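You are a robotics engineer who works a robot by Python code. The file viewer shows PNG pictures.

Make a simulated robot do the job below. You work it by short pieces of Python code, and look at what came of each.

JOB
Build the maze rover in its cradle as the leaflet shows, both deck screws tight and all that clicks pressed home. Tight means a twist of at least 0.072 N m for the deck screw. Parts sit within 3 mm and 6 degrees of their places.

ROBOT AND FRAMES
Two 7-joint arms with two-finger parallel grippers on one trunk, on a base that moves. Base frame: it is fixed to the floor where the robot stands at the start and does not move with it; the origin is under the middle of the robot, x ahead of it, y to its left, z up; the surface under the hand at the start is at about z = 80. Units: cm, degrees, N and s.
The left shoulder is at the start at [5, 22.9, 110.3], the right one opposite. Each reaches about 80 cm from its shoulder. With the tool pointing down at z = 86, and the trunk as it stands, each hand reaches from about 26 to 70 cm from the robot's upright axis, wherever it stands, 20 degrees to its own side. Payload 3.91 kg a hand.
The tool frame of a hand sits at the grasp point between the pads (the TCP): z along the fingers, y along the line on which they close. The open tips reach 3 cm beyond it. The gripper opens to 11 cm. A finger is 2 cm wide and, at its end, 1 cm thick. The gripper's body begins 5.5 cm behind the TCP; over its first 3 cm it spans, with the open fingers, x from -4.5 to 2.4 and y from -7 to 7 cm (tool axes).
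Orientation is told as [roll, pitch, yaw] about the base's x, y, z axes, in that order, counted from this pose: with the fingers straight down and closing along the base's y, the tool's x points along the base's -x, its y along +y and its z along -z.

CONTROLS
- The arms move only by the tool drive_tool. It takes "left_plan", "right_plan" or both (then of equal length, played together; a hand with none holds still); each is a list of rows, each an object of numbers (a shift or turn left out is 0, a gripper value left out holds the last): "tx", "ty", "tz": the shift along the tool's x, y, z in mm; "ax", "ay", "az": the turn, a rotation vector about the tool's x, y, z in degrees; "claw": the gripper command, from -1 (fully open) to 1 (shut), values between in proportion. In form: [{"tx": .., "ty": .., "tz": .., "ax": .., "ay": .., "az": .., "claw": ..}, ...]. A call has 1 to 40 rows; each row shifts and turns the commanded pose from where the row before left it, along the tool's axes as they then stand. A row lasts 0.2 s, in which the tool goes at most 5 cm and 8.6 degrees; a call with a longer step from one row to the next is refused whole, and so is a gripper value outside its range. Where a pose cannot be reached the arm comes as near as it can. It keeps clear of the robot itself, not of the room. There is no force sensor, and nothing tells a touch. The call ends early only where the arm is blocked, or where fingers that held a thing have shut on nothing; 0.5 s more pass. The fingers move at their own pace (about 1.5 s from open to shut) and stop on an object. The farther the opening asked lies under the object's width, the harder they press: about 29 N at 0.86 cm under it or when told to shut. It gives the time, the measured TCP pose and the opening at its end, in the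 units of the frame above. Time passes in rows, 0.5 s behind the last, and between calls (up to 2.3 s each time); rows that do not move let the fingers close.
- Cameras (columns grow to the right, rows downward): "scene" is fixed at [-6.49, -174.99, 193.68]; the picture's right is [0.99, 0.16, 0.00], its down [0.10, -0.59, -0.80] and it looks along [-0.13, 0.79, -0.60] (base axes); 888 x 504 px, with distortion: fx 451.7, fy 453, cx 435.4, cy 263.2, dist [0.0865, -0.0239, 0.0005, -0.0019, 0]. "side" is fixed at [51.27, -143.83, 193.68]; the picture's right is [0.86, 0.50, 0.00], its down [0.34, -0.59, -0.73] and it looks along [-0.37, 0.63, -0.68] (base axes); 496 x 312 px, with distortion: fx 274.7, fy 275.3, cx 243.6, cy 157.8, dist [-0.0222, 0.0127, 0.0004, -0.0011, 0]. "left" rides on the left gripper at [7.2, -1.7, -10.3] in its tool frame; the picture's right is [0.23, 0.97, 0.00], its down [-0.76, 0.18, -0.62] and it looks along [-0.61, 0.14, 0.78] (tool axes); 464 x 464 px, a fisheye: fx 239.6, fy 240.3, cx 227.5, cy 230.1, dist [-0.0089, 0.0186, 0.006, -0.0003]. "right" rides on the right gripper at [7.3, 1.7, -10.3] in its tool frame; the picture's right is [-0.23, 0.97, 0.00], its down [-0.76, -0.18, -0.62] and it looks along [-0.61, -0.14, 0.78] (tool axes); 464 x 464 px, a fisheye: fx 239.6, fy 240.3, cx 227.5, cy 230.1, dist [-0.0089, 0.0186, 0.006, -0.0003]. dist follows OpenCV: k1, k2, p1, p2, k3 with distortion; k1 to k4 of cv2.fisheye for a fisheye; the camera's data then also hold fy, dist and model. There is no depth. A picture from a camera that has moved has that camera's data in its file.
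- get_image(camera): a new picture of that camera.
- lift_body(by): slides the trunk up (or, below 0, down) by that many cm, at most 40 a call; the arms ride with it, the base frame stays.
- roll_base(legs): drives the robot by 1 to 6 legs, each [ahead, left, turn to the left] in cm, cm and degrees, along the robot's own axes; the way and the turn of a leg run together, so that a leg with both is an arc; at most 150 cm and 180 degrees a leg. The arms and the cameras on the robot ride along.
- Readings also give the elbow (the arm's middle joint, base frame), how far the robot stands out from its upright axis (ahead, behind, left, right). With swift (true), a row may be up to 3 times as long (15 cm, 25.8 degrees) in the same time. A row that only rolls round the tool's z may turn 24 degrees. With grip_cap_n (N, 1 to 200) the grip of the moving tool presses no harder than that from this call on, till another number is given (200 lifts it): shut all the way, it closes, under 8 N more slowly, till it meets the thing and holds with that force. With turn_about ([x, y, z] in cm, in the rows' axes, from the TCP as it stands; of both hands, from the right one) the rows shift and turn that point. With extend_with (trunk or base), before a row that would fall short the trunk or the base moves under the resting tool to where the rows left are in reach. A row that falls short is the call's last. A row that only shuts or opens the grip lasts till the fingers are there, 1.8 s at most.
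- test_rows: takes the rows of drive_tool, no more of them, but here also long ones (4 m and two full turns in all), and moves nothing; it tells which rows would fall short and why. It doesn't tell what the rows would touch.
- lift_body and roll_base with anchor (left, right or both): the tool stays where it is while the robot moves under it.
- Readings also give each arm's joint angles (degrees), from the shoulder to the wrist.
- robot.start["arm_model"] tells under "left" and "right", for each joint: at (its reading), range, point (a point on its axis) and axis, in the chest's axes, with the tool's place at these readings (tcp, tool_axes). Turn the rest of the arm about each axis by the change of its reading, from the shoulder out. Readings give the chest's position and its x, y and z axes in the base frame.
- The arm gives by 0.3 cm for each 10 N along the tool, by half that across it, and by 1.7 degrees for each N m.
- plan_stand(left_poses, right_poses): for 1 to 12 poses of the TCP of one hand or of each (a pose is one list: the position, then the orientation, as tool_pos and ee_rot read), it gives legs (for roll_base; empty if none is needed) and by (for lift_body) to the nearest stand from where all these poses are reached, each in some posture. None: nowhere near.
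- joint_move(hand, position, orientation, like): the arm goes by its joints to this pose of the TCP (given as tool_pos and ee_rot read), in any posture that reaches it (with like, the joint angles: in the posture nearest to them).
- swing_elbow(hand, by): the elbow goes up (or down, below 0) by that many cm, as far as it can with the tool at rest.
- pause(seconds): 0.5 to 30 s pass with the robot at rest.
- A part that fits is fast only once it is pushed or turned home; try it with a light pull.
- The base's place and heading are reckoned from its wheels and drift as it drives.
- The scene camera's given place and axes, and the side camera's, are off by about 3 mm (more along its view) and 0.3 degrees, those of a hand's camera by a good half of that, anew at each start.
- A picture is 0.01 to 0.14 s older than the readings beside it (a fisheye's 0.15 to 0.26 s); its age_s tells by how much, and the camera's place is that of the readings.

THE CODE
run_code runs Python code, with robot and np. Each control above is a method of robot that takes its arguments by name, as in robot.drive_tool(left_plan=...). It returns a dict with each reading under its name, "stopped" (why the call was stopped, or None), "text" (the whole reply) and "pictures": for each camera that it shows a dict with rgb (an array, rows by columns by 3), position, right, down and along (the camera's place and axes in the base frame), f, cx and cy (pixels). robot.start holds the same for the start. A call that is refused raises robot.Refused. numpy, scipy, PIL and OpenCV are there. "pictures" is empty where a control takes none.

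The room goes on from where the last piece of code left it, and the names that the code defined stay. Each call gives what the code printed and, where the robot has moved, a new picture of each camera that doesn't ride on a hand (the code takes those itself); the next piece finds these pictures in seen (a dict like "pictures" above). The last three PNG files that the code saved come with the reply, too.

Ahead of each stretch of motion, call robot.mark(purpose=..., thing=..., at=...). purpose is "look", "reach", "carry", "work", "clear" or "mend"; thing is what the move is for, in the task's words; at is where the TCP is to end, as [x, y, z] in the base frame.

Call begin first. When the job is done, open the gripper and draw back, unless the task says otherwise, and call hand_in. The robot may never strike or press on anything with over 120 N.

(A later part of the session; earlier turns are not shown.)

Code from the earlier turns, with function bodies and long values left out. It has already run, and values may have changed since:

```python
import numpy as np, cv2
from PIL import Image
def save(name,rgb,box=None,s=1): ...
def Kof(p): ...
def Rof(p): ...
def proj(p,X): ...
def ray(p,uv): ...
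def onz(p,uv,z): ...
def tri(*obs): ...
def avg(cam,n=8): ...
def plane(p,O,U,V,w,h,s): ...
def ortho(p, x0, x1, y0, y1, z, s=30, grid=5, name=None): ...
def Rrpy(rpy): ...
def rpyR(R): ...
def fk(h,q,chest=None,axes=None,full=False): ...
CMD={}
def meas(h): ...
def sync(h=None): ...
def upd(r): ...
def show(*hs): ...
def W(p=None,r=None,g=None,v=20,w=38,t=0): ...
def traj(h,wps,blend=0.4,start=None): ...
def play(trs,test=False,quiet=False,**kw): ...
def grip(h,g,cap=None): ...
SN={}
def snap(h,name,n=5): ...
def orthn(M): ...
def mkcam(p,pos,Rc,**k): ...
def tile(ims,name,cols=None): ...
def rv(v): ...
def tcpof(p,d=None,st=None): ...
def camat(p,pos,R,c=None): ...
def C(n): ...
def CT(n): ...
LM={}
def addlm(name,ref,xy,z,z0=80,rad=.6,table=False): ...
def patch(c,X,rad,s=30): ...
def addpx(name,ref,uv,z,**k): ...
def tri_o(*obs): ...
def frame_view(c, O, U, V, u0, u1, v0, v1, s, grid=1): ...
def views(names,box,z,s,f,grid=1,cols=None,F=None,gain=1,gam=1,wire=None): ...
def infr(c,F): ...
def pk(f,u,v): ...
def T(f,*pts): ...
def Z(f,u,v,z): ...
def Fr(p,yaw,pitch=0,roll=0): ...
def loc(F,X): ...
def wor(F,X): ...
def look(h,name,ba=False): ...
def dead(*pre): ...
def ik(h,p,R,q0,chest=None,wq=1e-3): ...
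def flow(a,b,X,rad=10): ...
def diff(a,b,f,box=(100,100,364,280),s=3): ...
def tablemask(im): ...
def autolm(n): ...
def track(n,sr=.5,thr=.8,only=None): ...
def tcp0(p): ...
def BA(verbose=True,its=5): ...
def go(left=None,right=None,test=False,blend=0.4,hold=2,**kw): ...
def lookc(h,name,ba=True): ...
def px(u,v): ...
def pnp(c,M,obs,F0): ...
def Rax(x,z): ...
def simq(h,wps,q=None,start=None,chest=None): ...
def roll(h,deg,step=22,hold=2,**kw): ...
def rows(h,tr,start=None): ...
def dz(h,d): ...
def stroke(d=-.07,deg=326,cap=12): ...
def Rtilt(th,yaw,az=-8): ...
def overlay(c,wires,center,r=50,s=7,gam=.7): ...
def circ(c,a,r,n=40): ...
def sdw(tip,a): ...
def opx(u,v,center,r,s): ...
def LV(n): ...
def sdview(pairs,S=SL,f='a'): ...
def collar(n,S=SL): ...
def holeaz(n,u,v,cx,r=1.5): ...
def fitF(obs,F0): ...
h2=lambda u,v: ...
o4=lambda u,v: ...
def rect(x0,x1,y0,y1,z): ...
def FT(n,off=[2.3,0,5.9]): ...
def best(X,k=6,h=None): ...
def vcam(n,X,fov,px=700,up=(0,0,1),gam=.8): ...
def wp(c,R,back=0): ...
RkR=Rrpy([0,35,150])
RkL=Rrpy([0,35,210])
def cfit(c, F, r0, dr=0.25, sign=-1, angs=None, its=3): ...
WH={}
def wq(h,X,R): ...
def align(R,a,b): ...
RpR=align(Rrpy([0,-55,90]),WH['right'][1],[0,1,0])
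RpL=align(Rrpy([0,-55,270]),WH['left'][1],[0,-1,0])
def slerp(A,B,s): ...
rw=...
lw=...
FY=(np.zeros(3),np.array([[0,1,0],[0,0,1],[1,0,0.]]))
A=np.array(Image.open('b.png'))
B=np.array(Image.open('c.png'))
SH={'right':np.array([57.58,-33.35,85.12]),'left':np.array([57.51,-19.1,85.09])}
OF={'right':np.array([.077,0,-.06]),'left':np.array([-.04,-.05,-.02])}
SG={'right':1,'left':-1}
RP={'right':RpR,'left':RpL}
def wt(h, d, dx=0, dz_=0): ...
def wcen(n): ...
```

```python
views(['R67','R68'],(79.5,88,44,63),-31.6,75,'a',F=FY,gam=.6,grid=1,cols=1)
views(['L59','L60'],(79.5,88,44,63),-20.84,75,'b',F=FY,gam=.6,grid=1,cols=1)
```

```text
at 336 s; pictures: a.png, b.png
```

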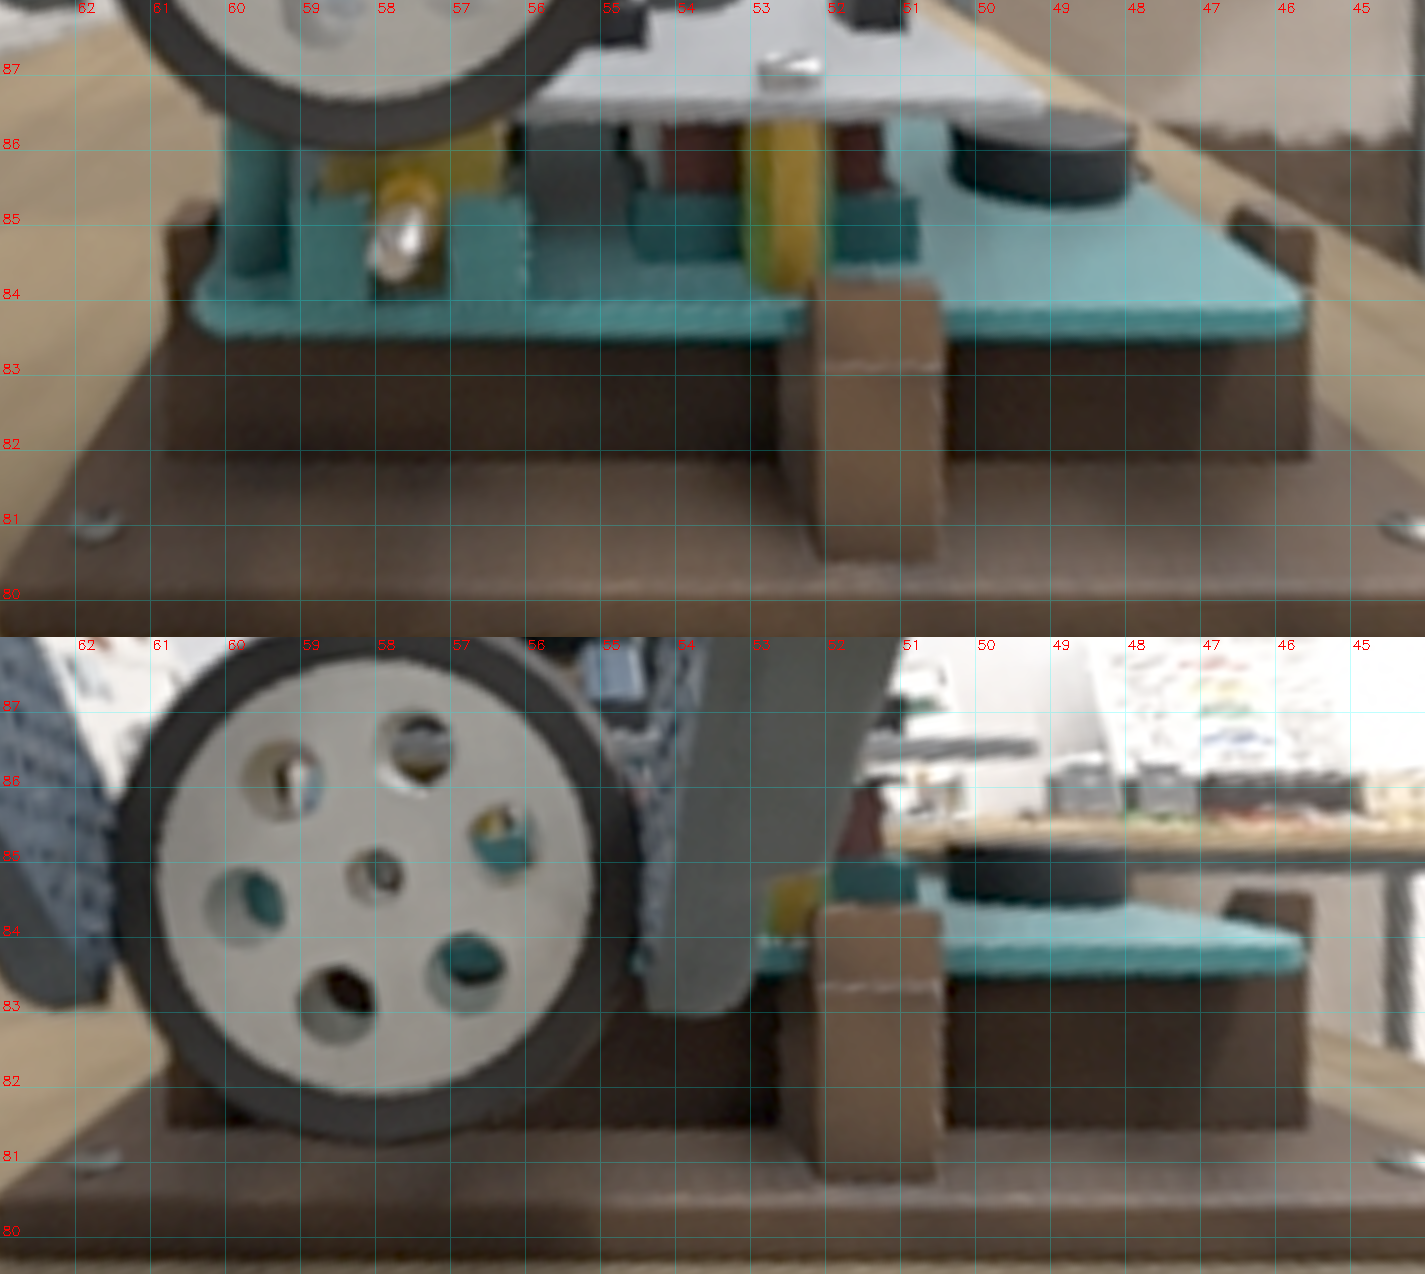

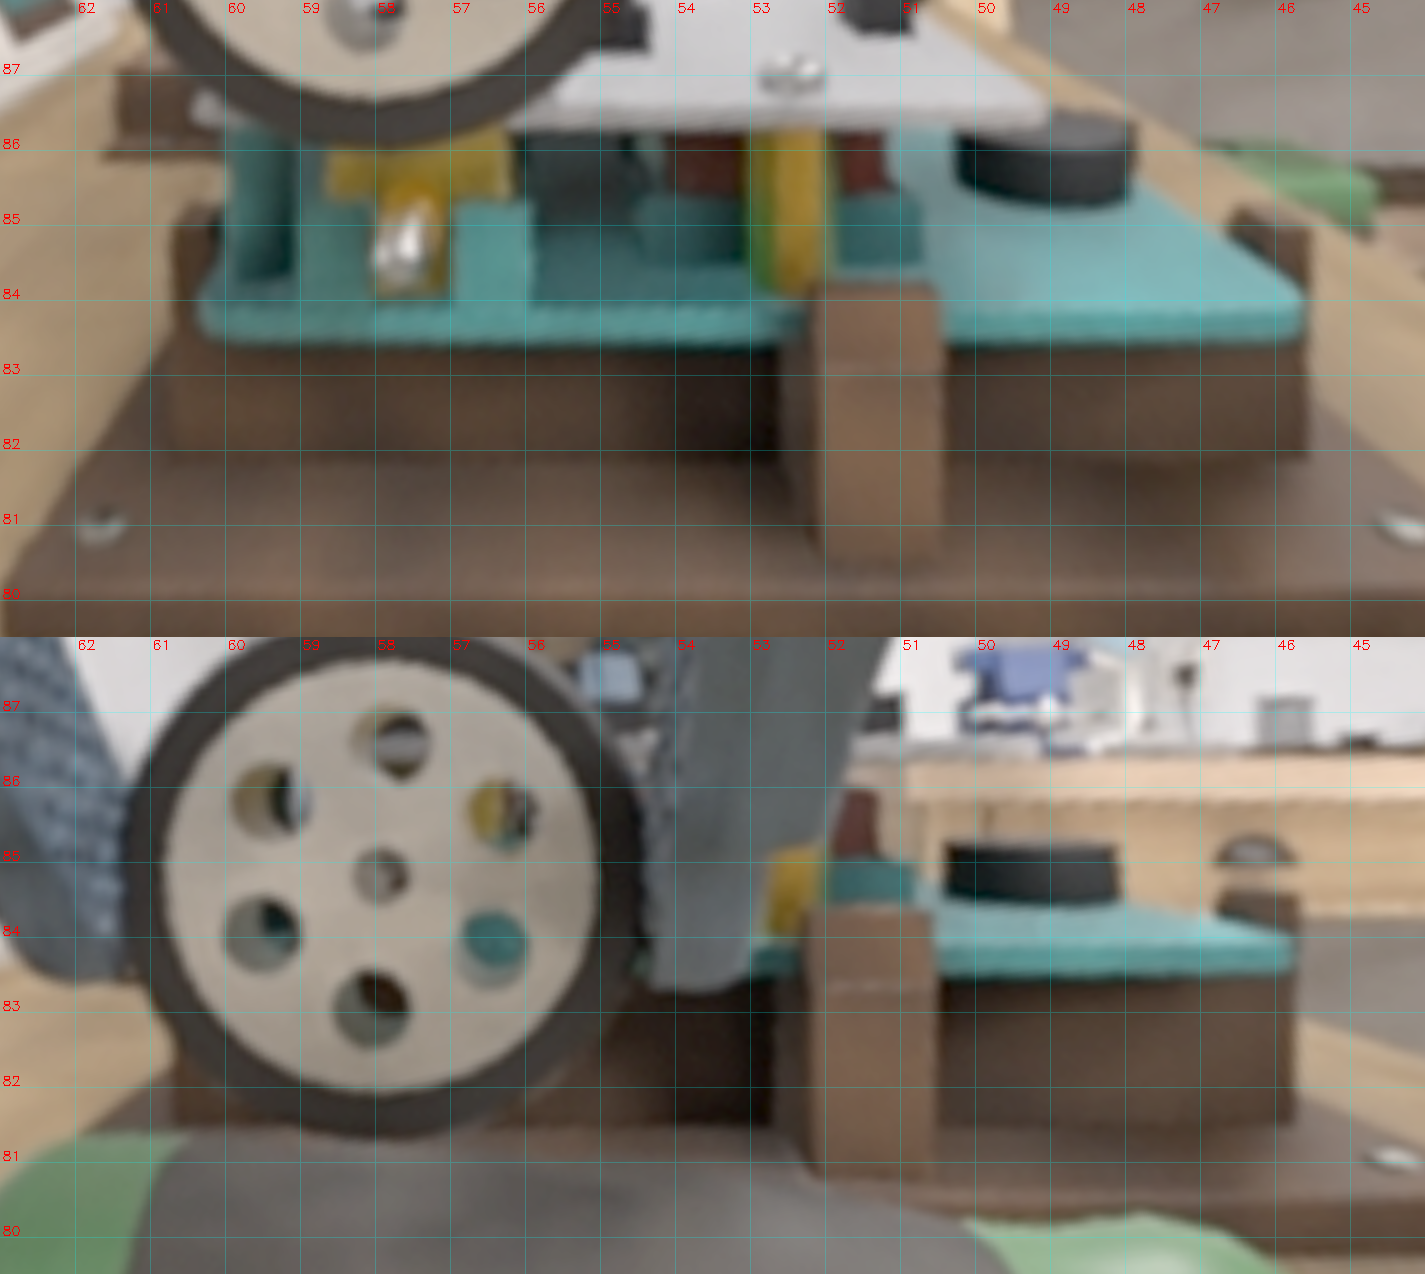

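```python
OF['right']=OF['right']-[.07,0,.04];OF['left']=OF['left']-[.065,0,.05]
robot.mark(purpose='work',thing='wheels onto the motor shafts',at=[float(v) for v in wt('right',1.45)])
go(left=[W(wt('left',-.2),t=.4),W(wt('left',.5),v=.8)],right=[W(wt('right',-.2),t=.4),W(wt('right',.5),v=.8)],hold=2)
lookc('right','R69');lookc('left','L61')
print(wcen('R69')-SH['right'],wcen('L61')-SH['left'])
diff('R68','R69','b',(90,70,400,300),2.4);diff('L60','L61','c',(60,70,370,300),2.4)
views(['R68','R69'],(79.5,88,44,63),-31.6,75,'a',F=FY,gam=.6,grid=1,cols=1)
```

```text
left pos [ 57.55 -16.4   86.35] rot [0.1, -55.1, -89.9] gap 5.61 err [-0.072 -0.05  -0.076] [ 0.118 -0.057 -0.091] q [ 65.  43. -79.  94. -63.  48. 120.]
right pos [ 57.62 -36.07  86.25] rot [-0.3, -55.0, 90.1] gap 5.64 err [ 0.022  0.032 -0.017] [ 0.052 -0.172 -0.19 ] q [ 76.  54. -95.  92. 138. -49. -80.]
t 338.6 chest [9.78, -21.97, 110.23] base [9.75, -22.04, -0.1]
R69 3 med 0.29 BA-cmd [ 0.01  -0.007 -0.048] [-0.011 -0.001  0.003] []
R69 tcp [ 57.608 -36.109  86.218] [ -0.365 -55.028  90.233]
L61 2 med 0.58 BA-cmd [-0.013 -0.174 -0.061] [-0.021 -0.001  0.016] []
L61 tcp [ 57.608 -16.525  86.365] [  0.24  -55.069 -89.976]
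[0.013 0.494 0.055] [ 0.092 -0.621  0.   ]
at 339 s; pictures: scene, side, b.png, c.png, a.png
```

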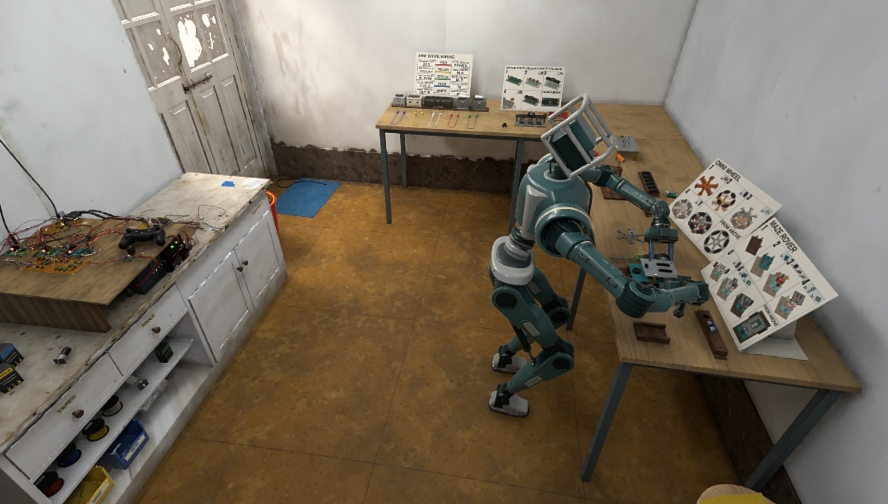

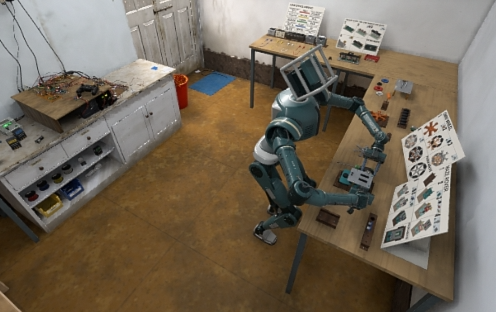

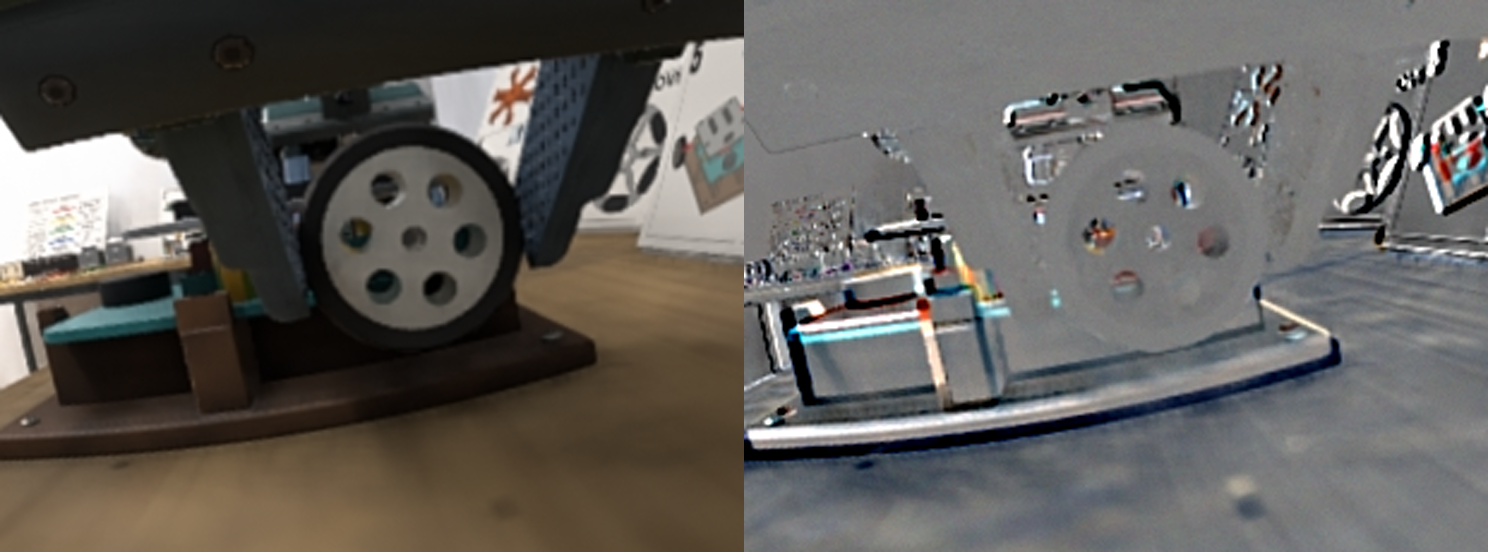

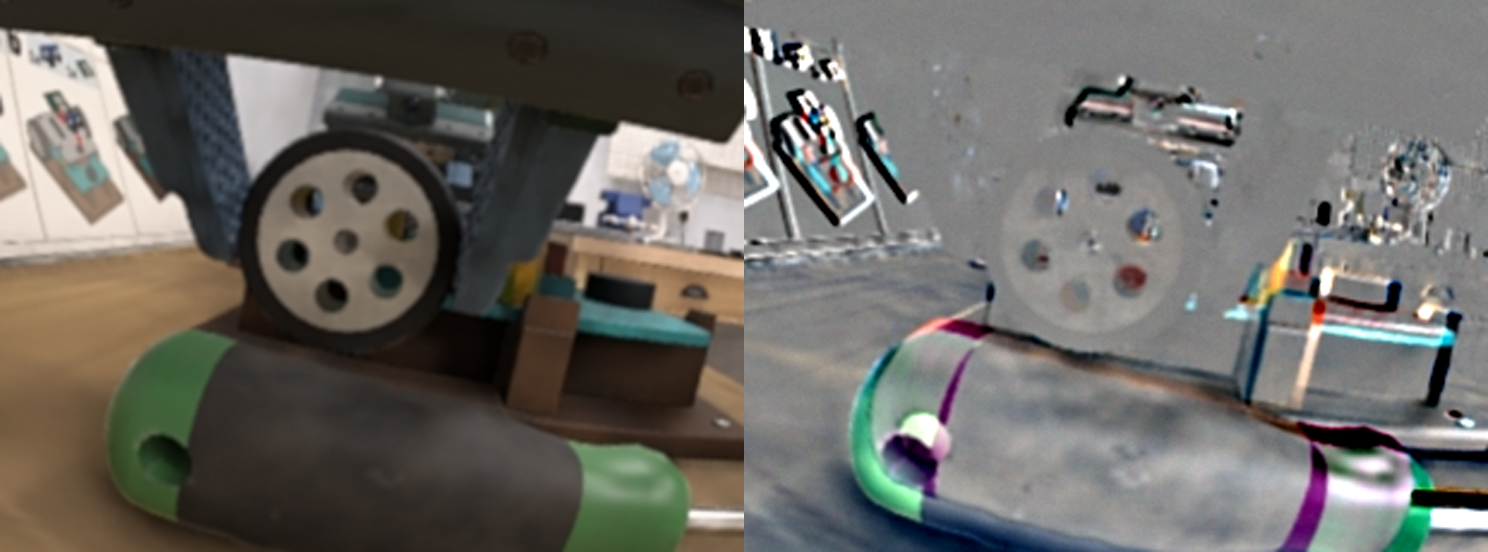

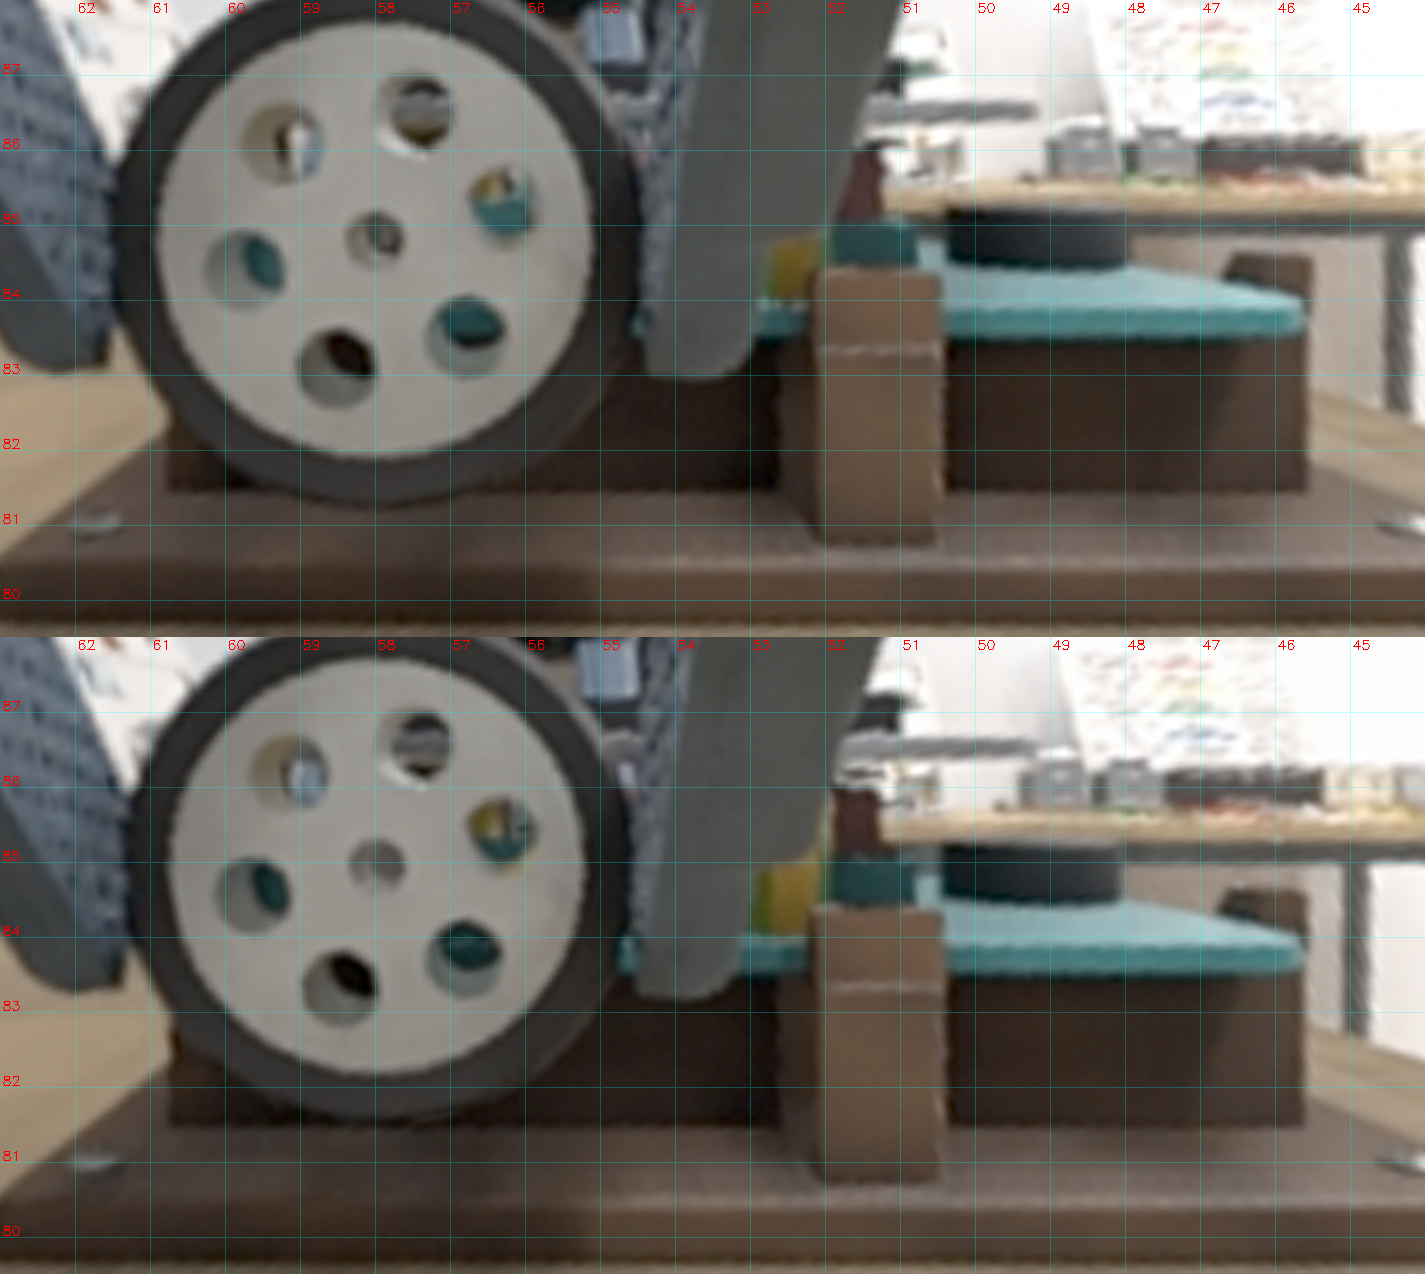

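```python
go(left=[W(wt('left',1.45),v=1)],right=[W(wt('right',1.5),v=1)],hold=2)
lookc('right','R70');lookc('left','L62')
print(wcen('R70')-SH['right'],wcen('L62')-SH['left'])
diff('R69','R70','b',(90,70,400,300),2.4);diff('L61','L62','c',(60,70,370,300),2.4)
views(['R68','R70'],(79.5,88,44,63),-31.6,75,'a',F=FY,gam=.6,grid=1,cols=1)
```

```text
left pos [ 57.51 -17.15  86.32] rot [0.1, -54.9, -89.8] gap 5.61 err [-0.112  0.15  -0.106] [ 0.318 -0.056  0.009] q [ 65.  42. -79.  94. -64.  47. 121.]
right pos [ 57.62 -35.29  86.15] rot [-0.1, -54.7, 90.3] gap 5.64 err [ 0.022 -0.188 -0.117] [-0.248 -0.058  0.174] q [ 76.  53. -95.  92. 137. -48. -78.]
t 340.5 chest [9.76, -21.98, 110.22] base [9.75, -22.04, -0.1]
R70 3 med 0.14 BA-cmd [ 0.02  -0.241 -0.042] [-0.001  0.001 -0.011] []
R70 tcp [ 57.618 -35.343  86.224] [ -0.16  -54.673  90.32 ]
L62 1 med 0.04 BA-cmd [-0.01   0.132  0.011] [ 0.009 -0.013 -0.008] []
L62 tcp [ 57.611 -17.168  86.437] [  0.228 -54.962 -89.918]
[0.007 1.254 0.042] [ 0.097 -1.262  0.066]
at 341 s; pictures: scene, side, b.png, c.png, a.png
```

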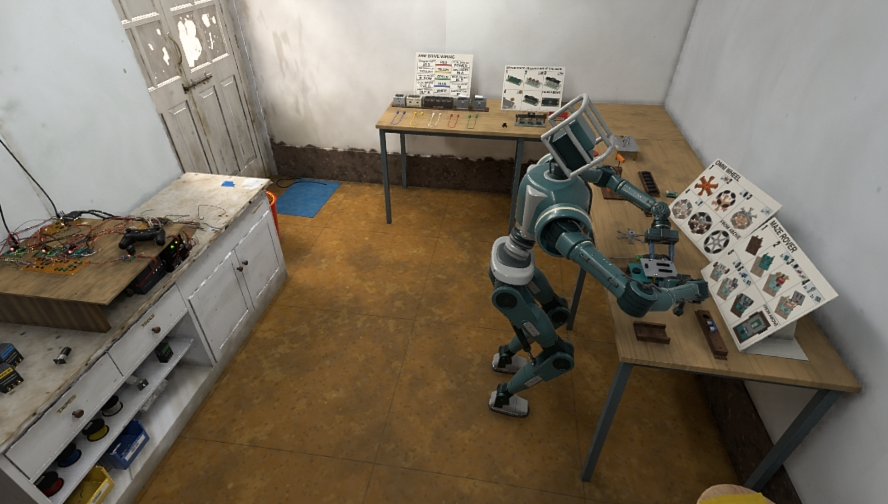

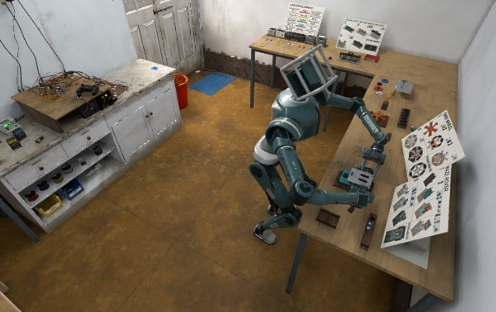

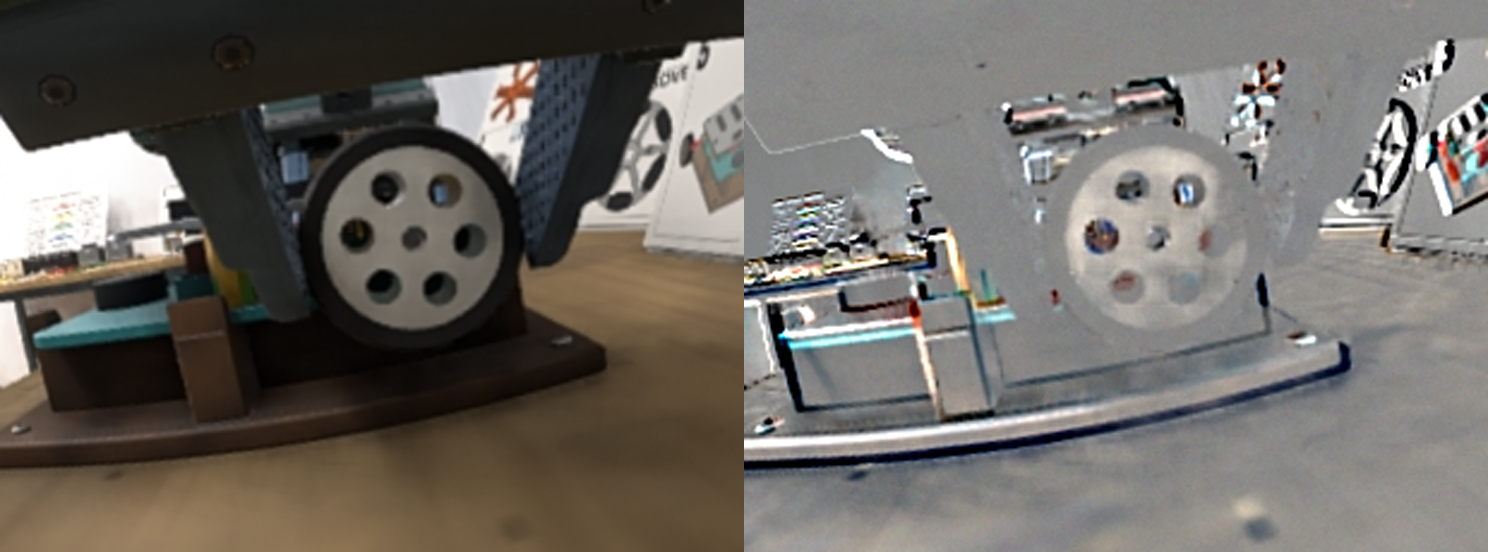

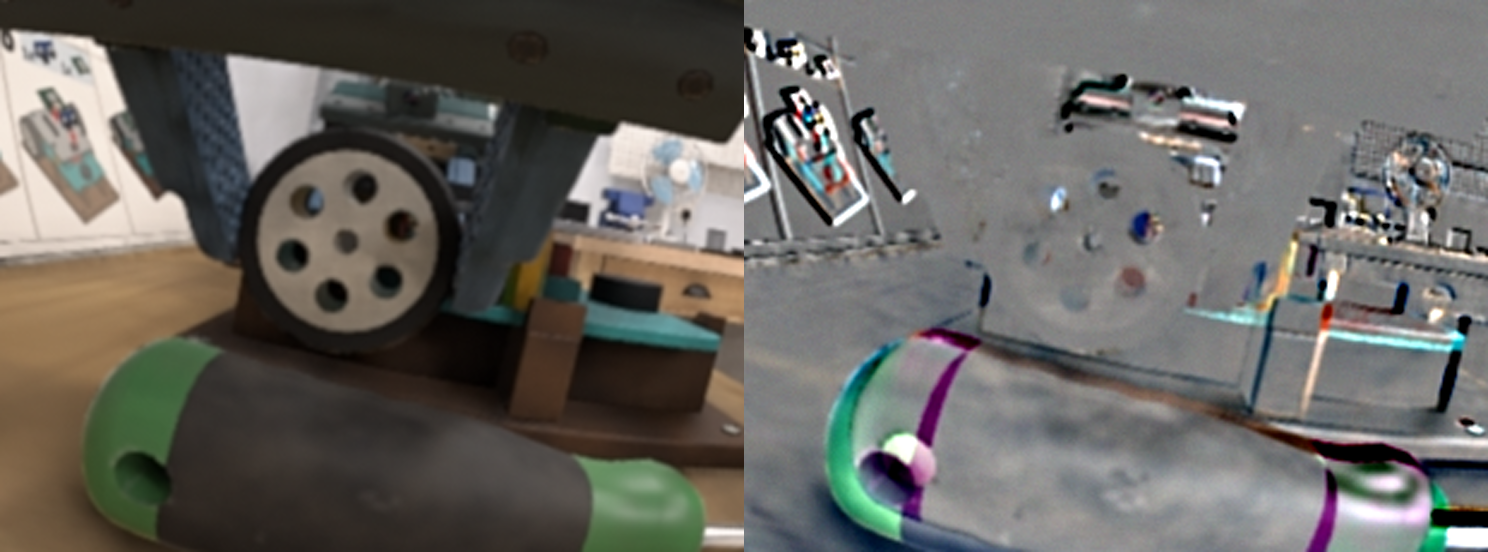

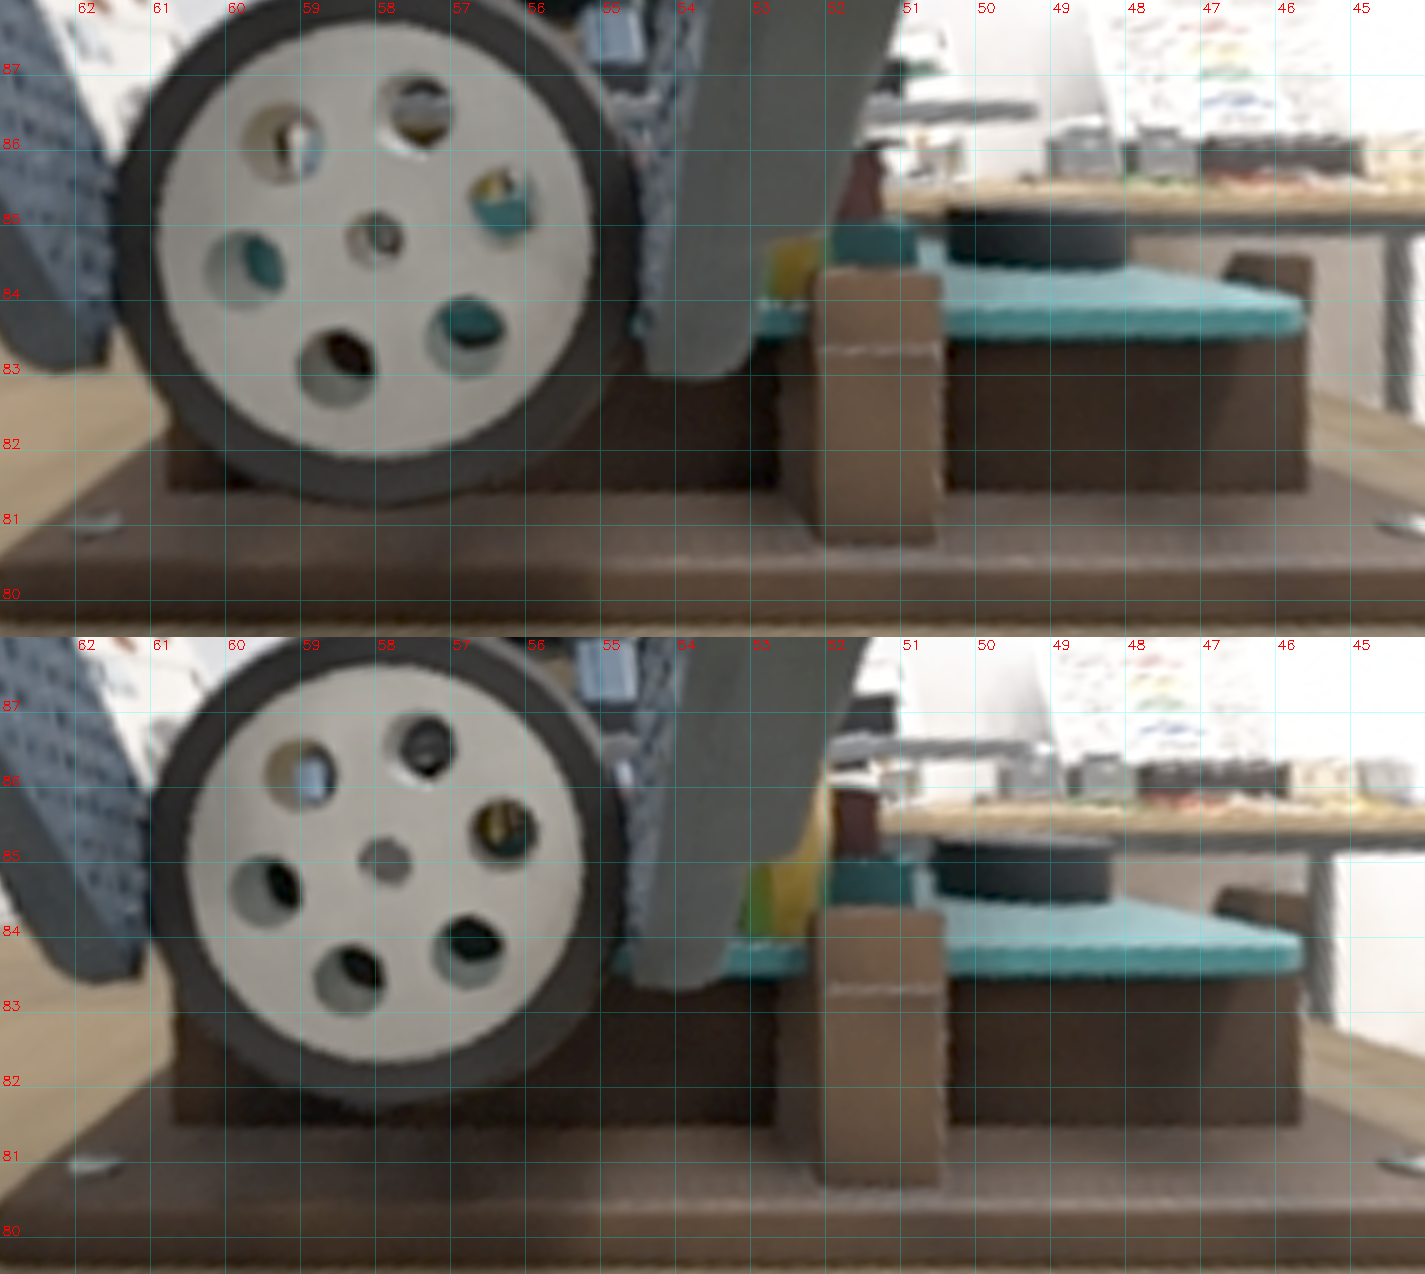

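```python
go(left=[W(wt('left',1.87),v=.8)],right=[W(wt('right',1.92),v=.8)],hold=2)
lookc('right','R71');lookc('left','L63')
print(wcen('R71')-SH['right'],wcen('L63')-SH['left'])
diff('R70','R71','b',(90,70,400,300),2.4);diff('L62','L63','c',(60,70,370,300),2.4)
views(['R70','R71'],(79.5,88,44,63),-31.6,75,'a',F=FY,gam=.6,grid=1,cols=1)
```

```text
left pos [ 57.52 -17.16  86.35] rot [0.0, -54.8, -89.6] gap 5.61 err [-0.102  0.56  -0.076] [0.418 0.002 0.127] q [ 66.  42. -79.  94. -64.  47. 121.]
right pos [ 57.61 -35.28  86.16] rot [-0.2, -54.5, 90.3] gap 5.64 err [ 0.012 -0.598 -0.107] [-0.448 -0.117  0.092] q [ 76.  53. -95.  92. 137. -48. -78.]
t 342.0 chest [9.74, -21.98, 110.23] base [9.75, -22.04, -0.1]
R71 3 med 0.09 BA-cmd [ 0.01  -0.669 -0.025] [ 0.011  0.019 -0.031] []
R71 tcp [ 57.608 -35.351  86.242] [ -0.334 -54.524  90.388]
L63 1 med 0.03 BA-cmd [0.032 0.523 0.029] [ 0.007 -0.012 -0.009] []
L63 tcp [ 57.654 -17.197  86.455] [  0.062 -54.826 -89.641]
[0.003 1.243 0.05 ] [ 0.145 -1.288  0.077]
at 342 s; pictures: scene, side, b.png, c.png, a.png
```

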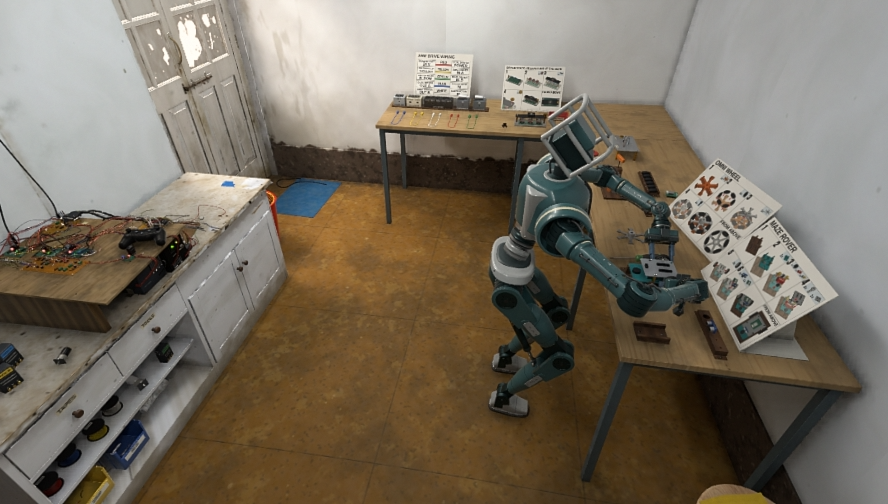

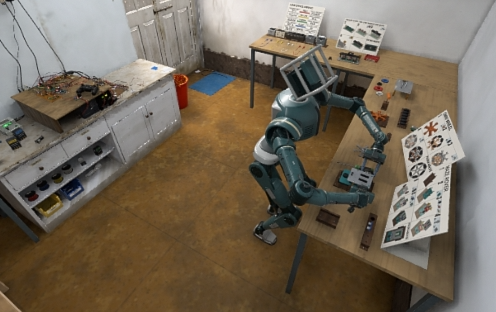

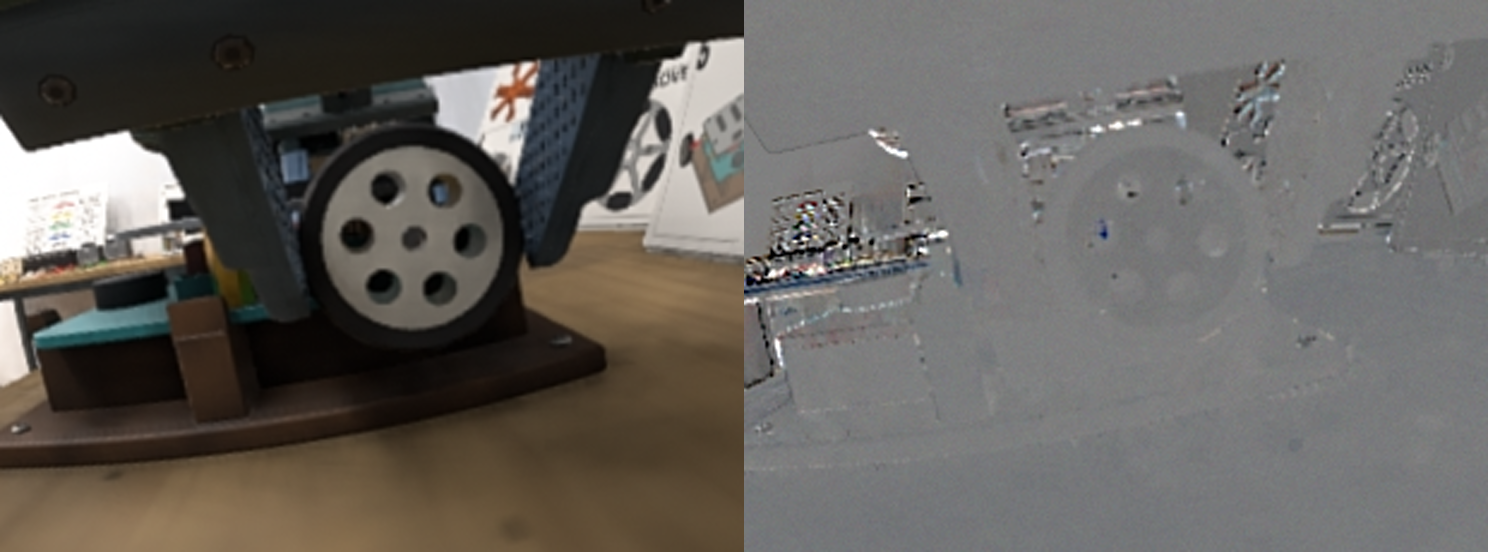

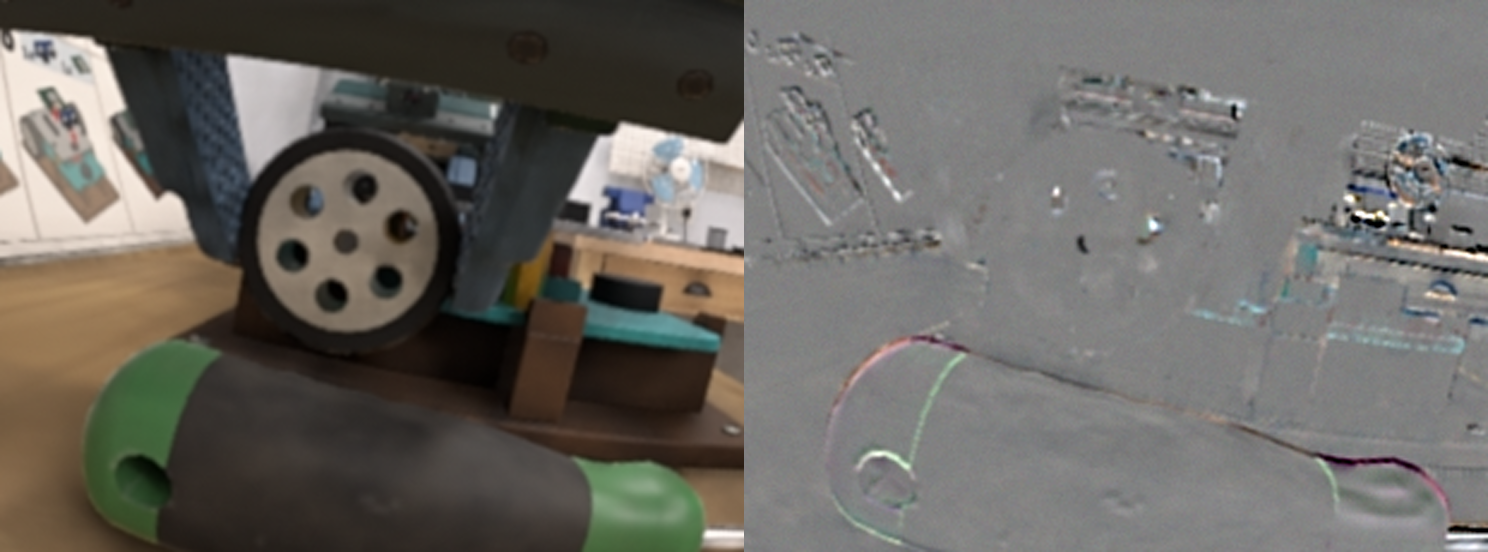

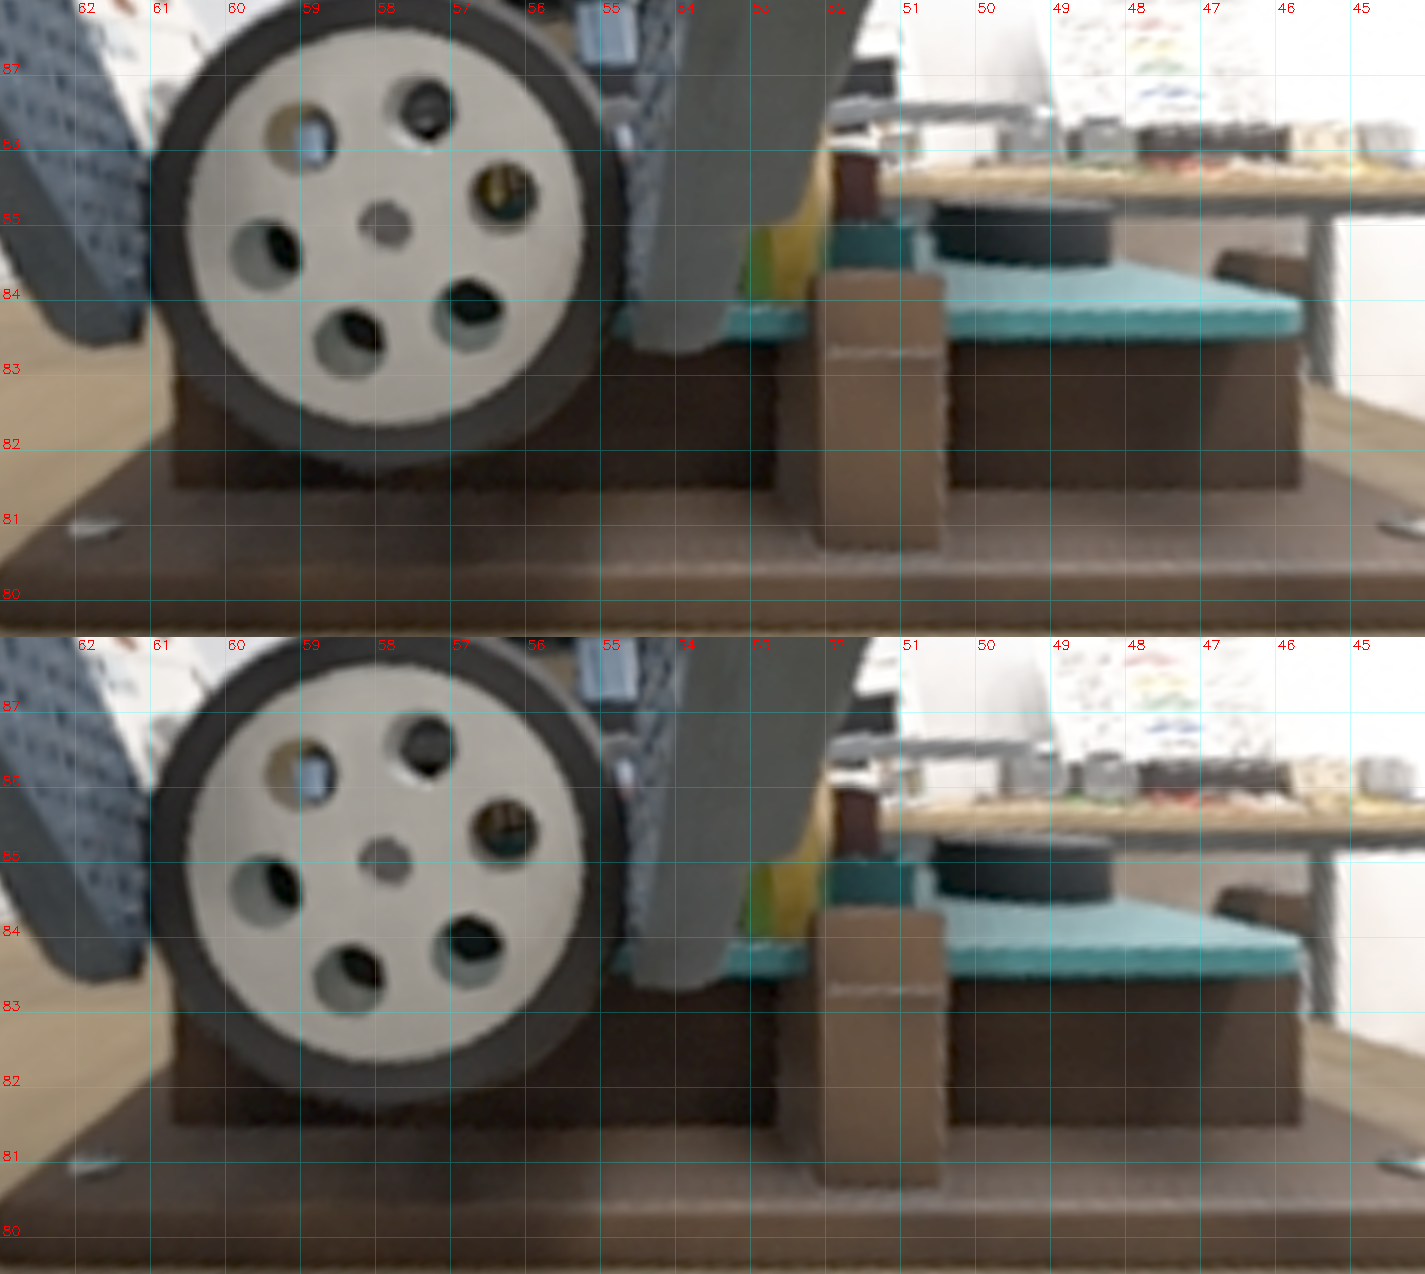

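```python
def hub(n,fov=4.2,px=370,gam=.8):
    h=SN[n]['h'];p,R=tcpof(n);return vcam(n,p+R@WH[h][0],fov,px,gam=gam)
tile([hub(n) for n in('R68','R69','R70','R71')]+[hub(n,1.2) for n in('R68','R69','R70','R71')]+[hub(n) for n in('L60','L61','L62','L63')]+[hub(n,1.2) for n in('L60','L61','L62','L63')],'a.png',4)
s=avg('side');save('c.png',s['rgb'],(325,145,395,210),13)
```

```text
at 342 s; pictures: a.png, c.png
```

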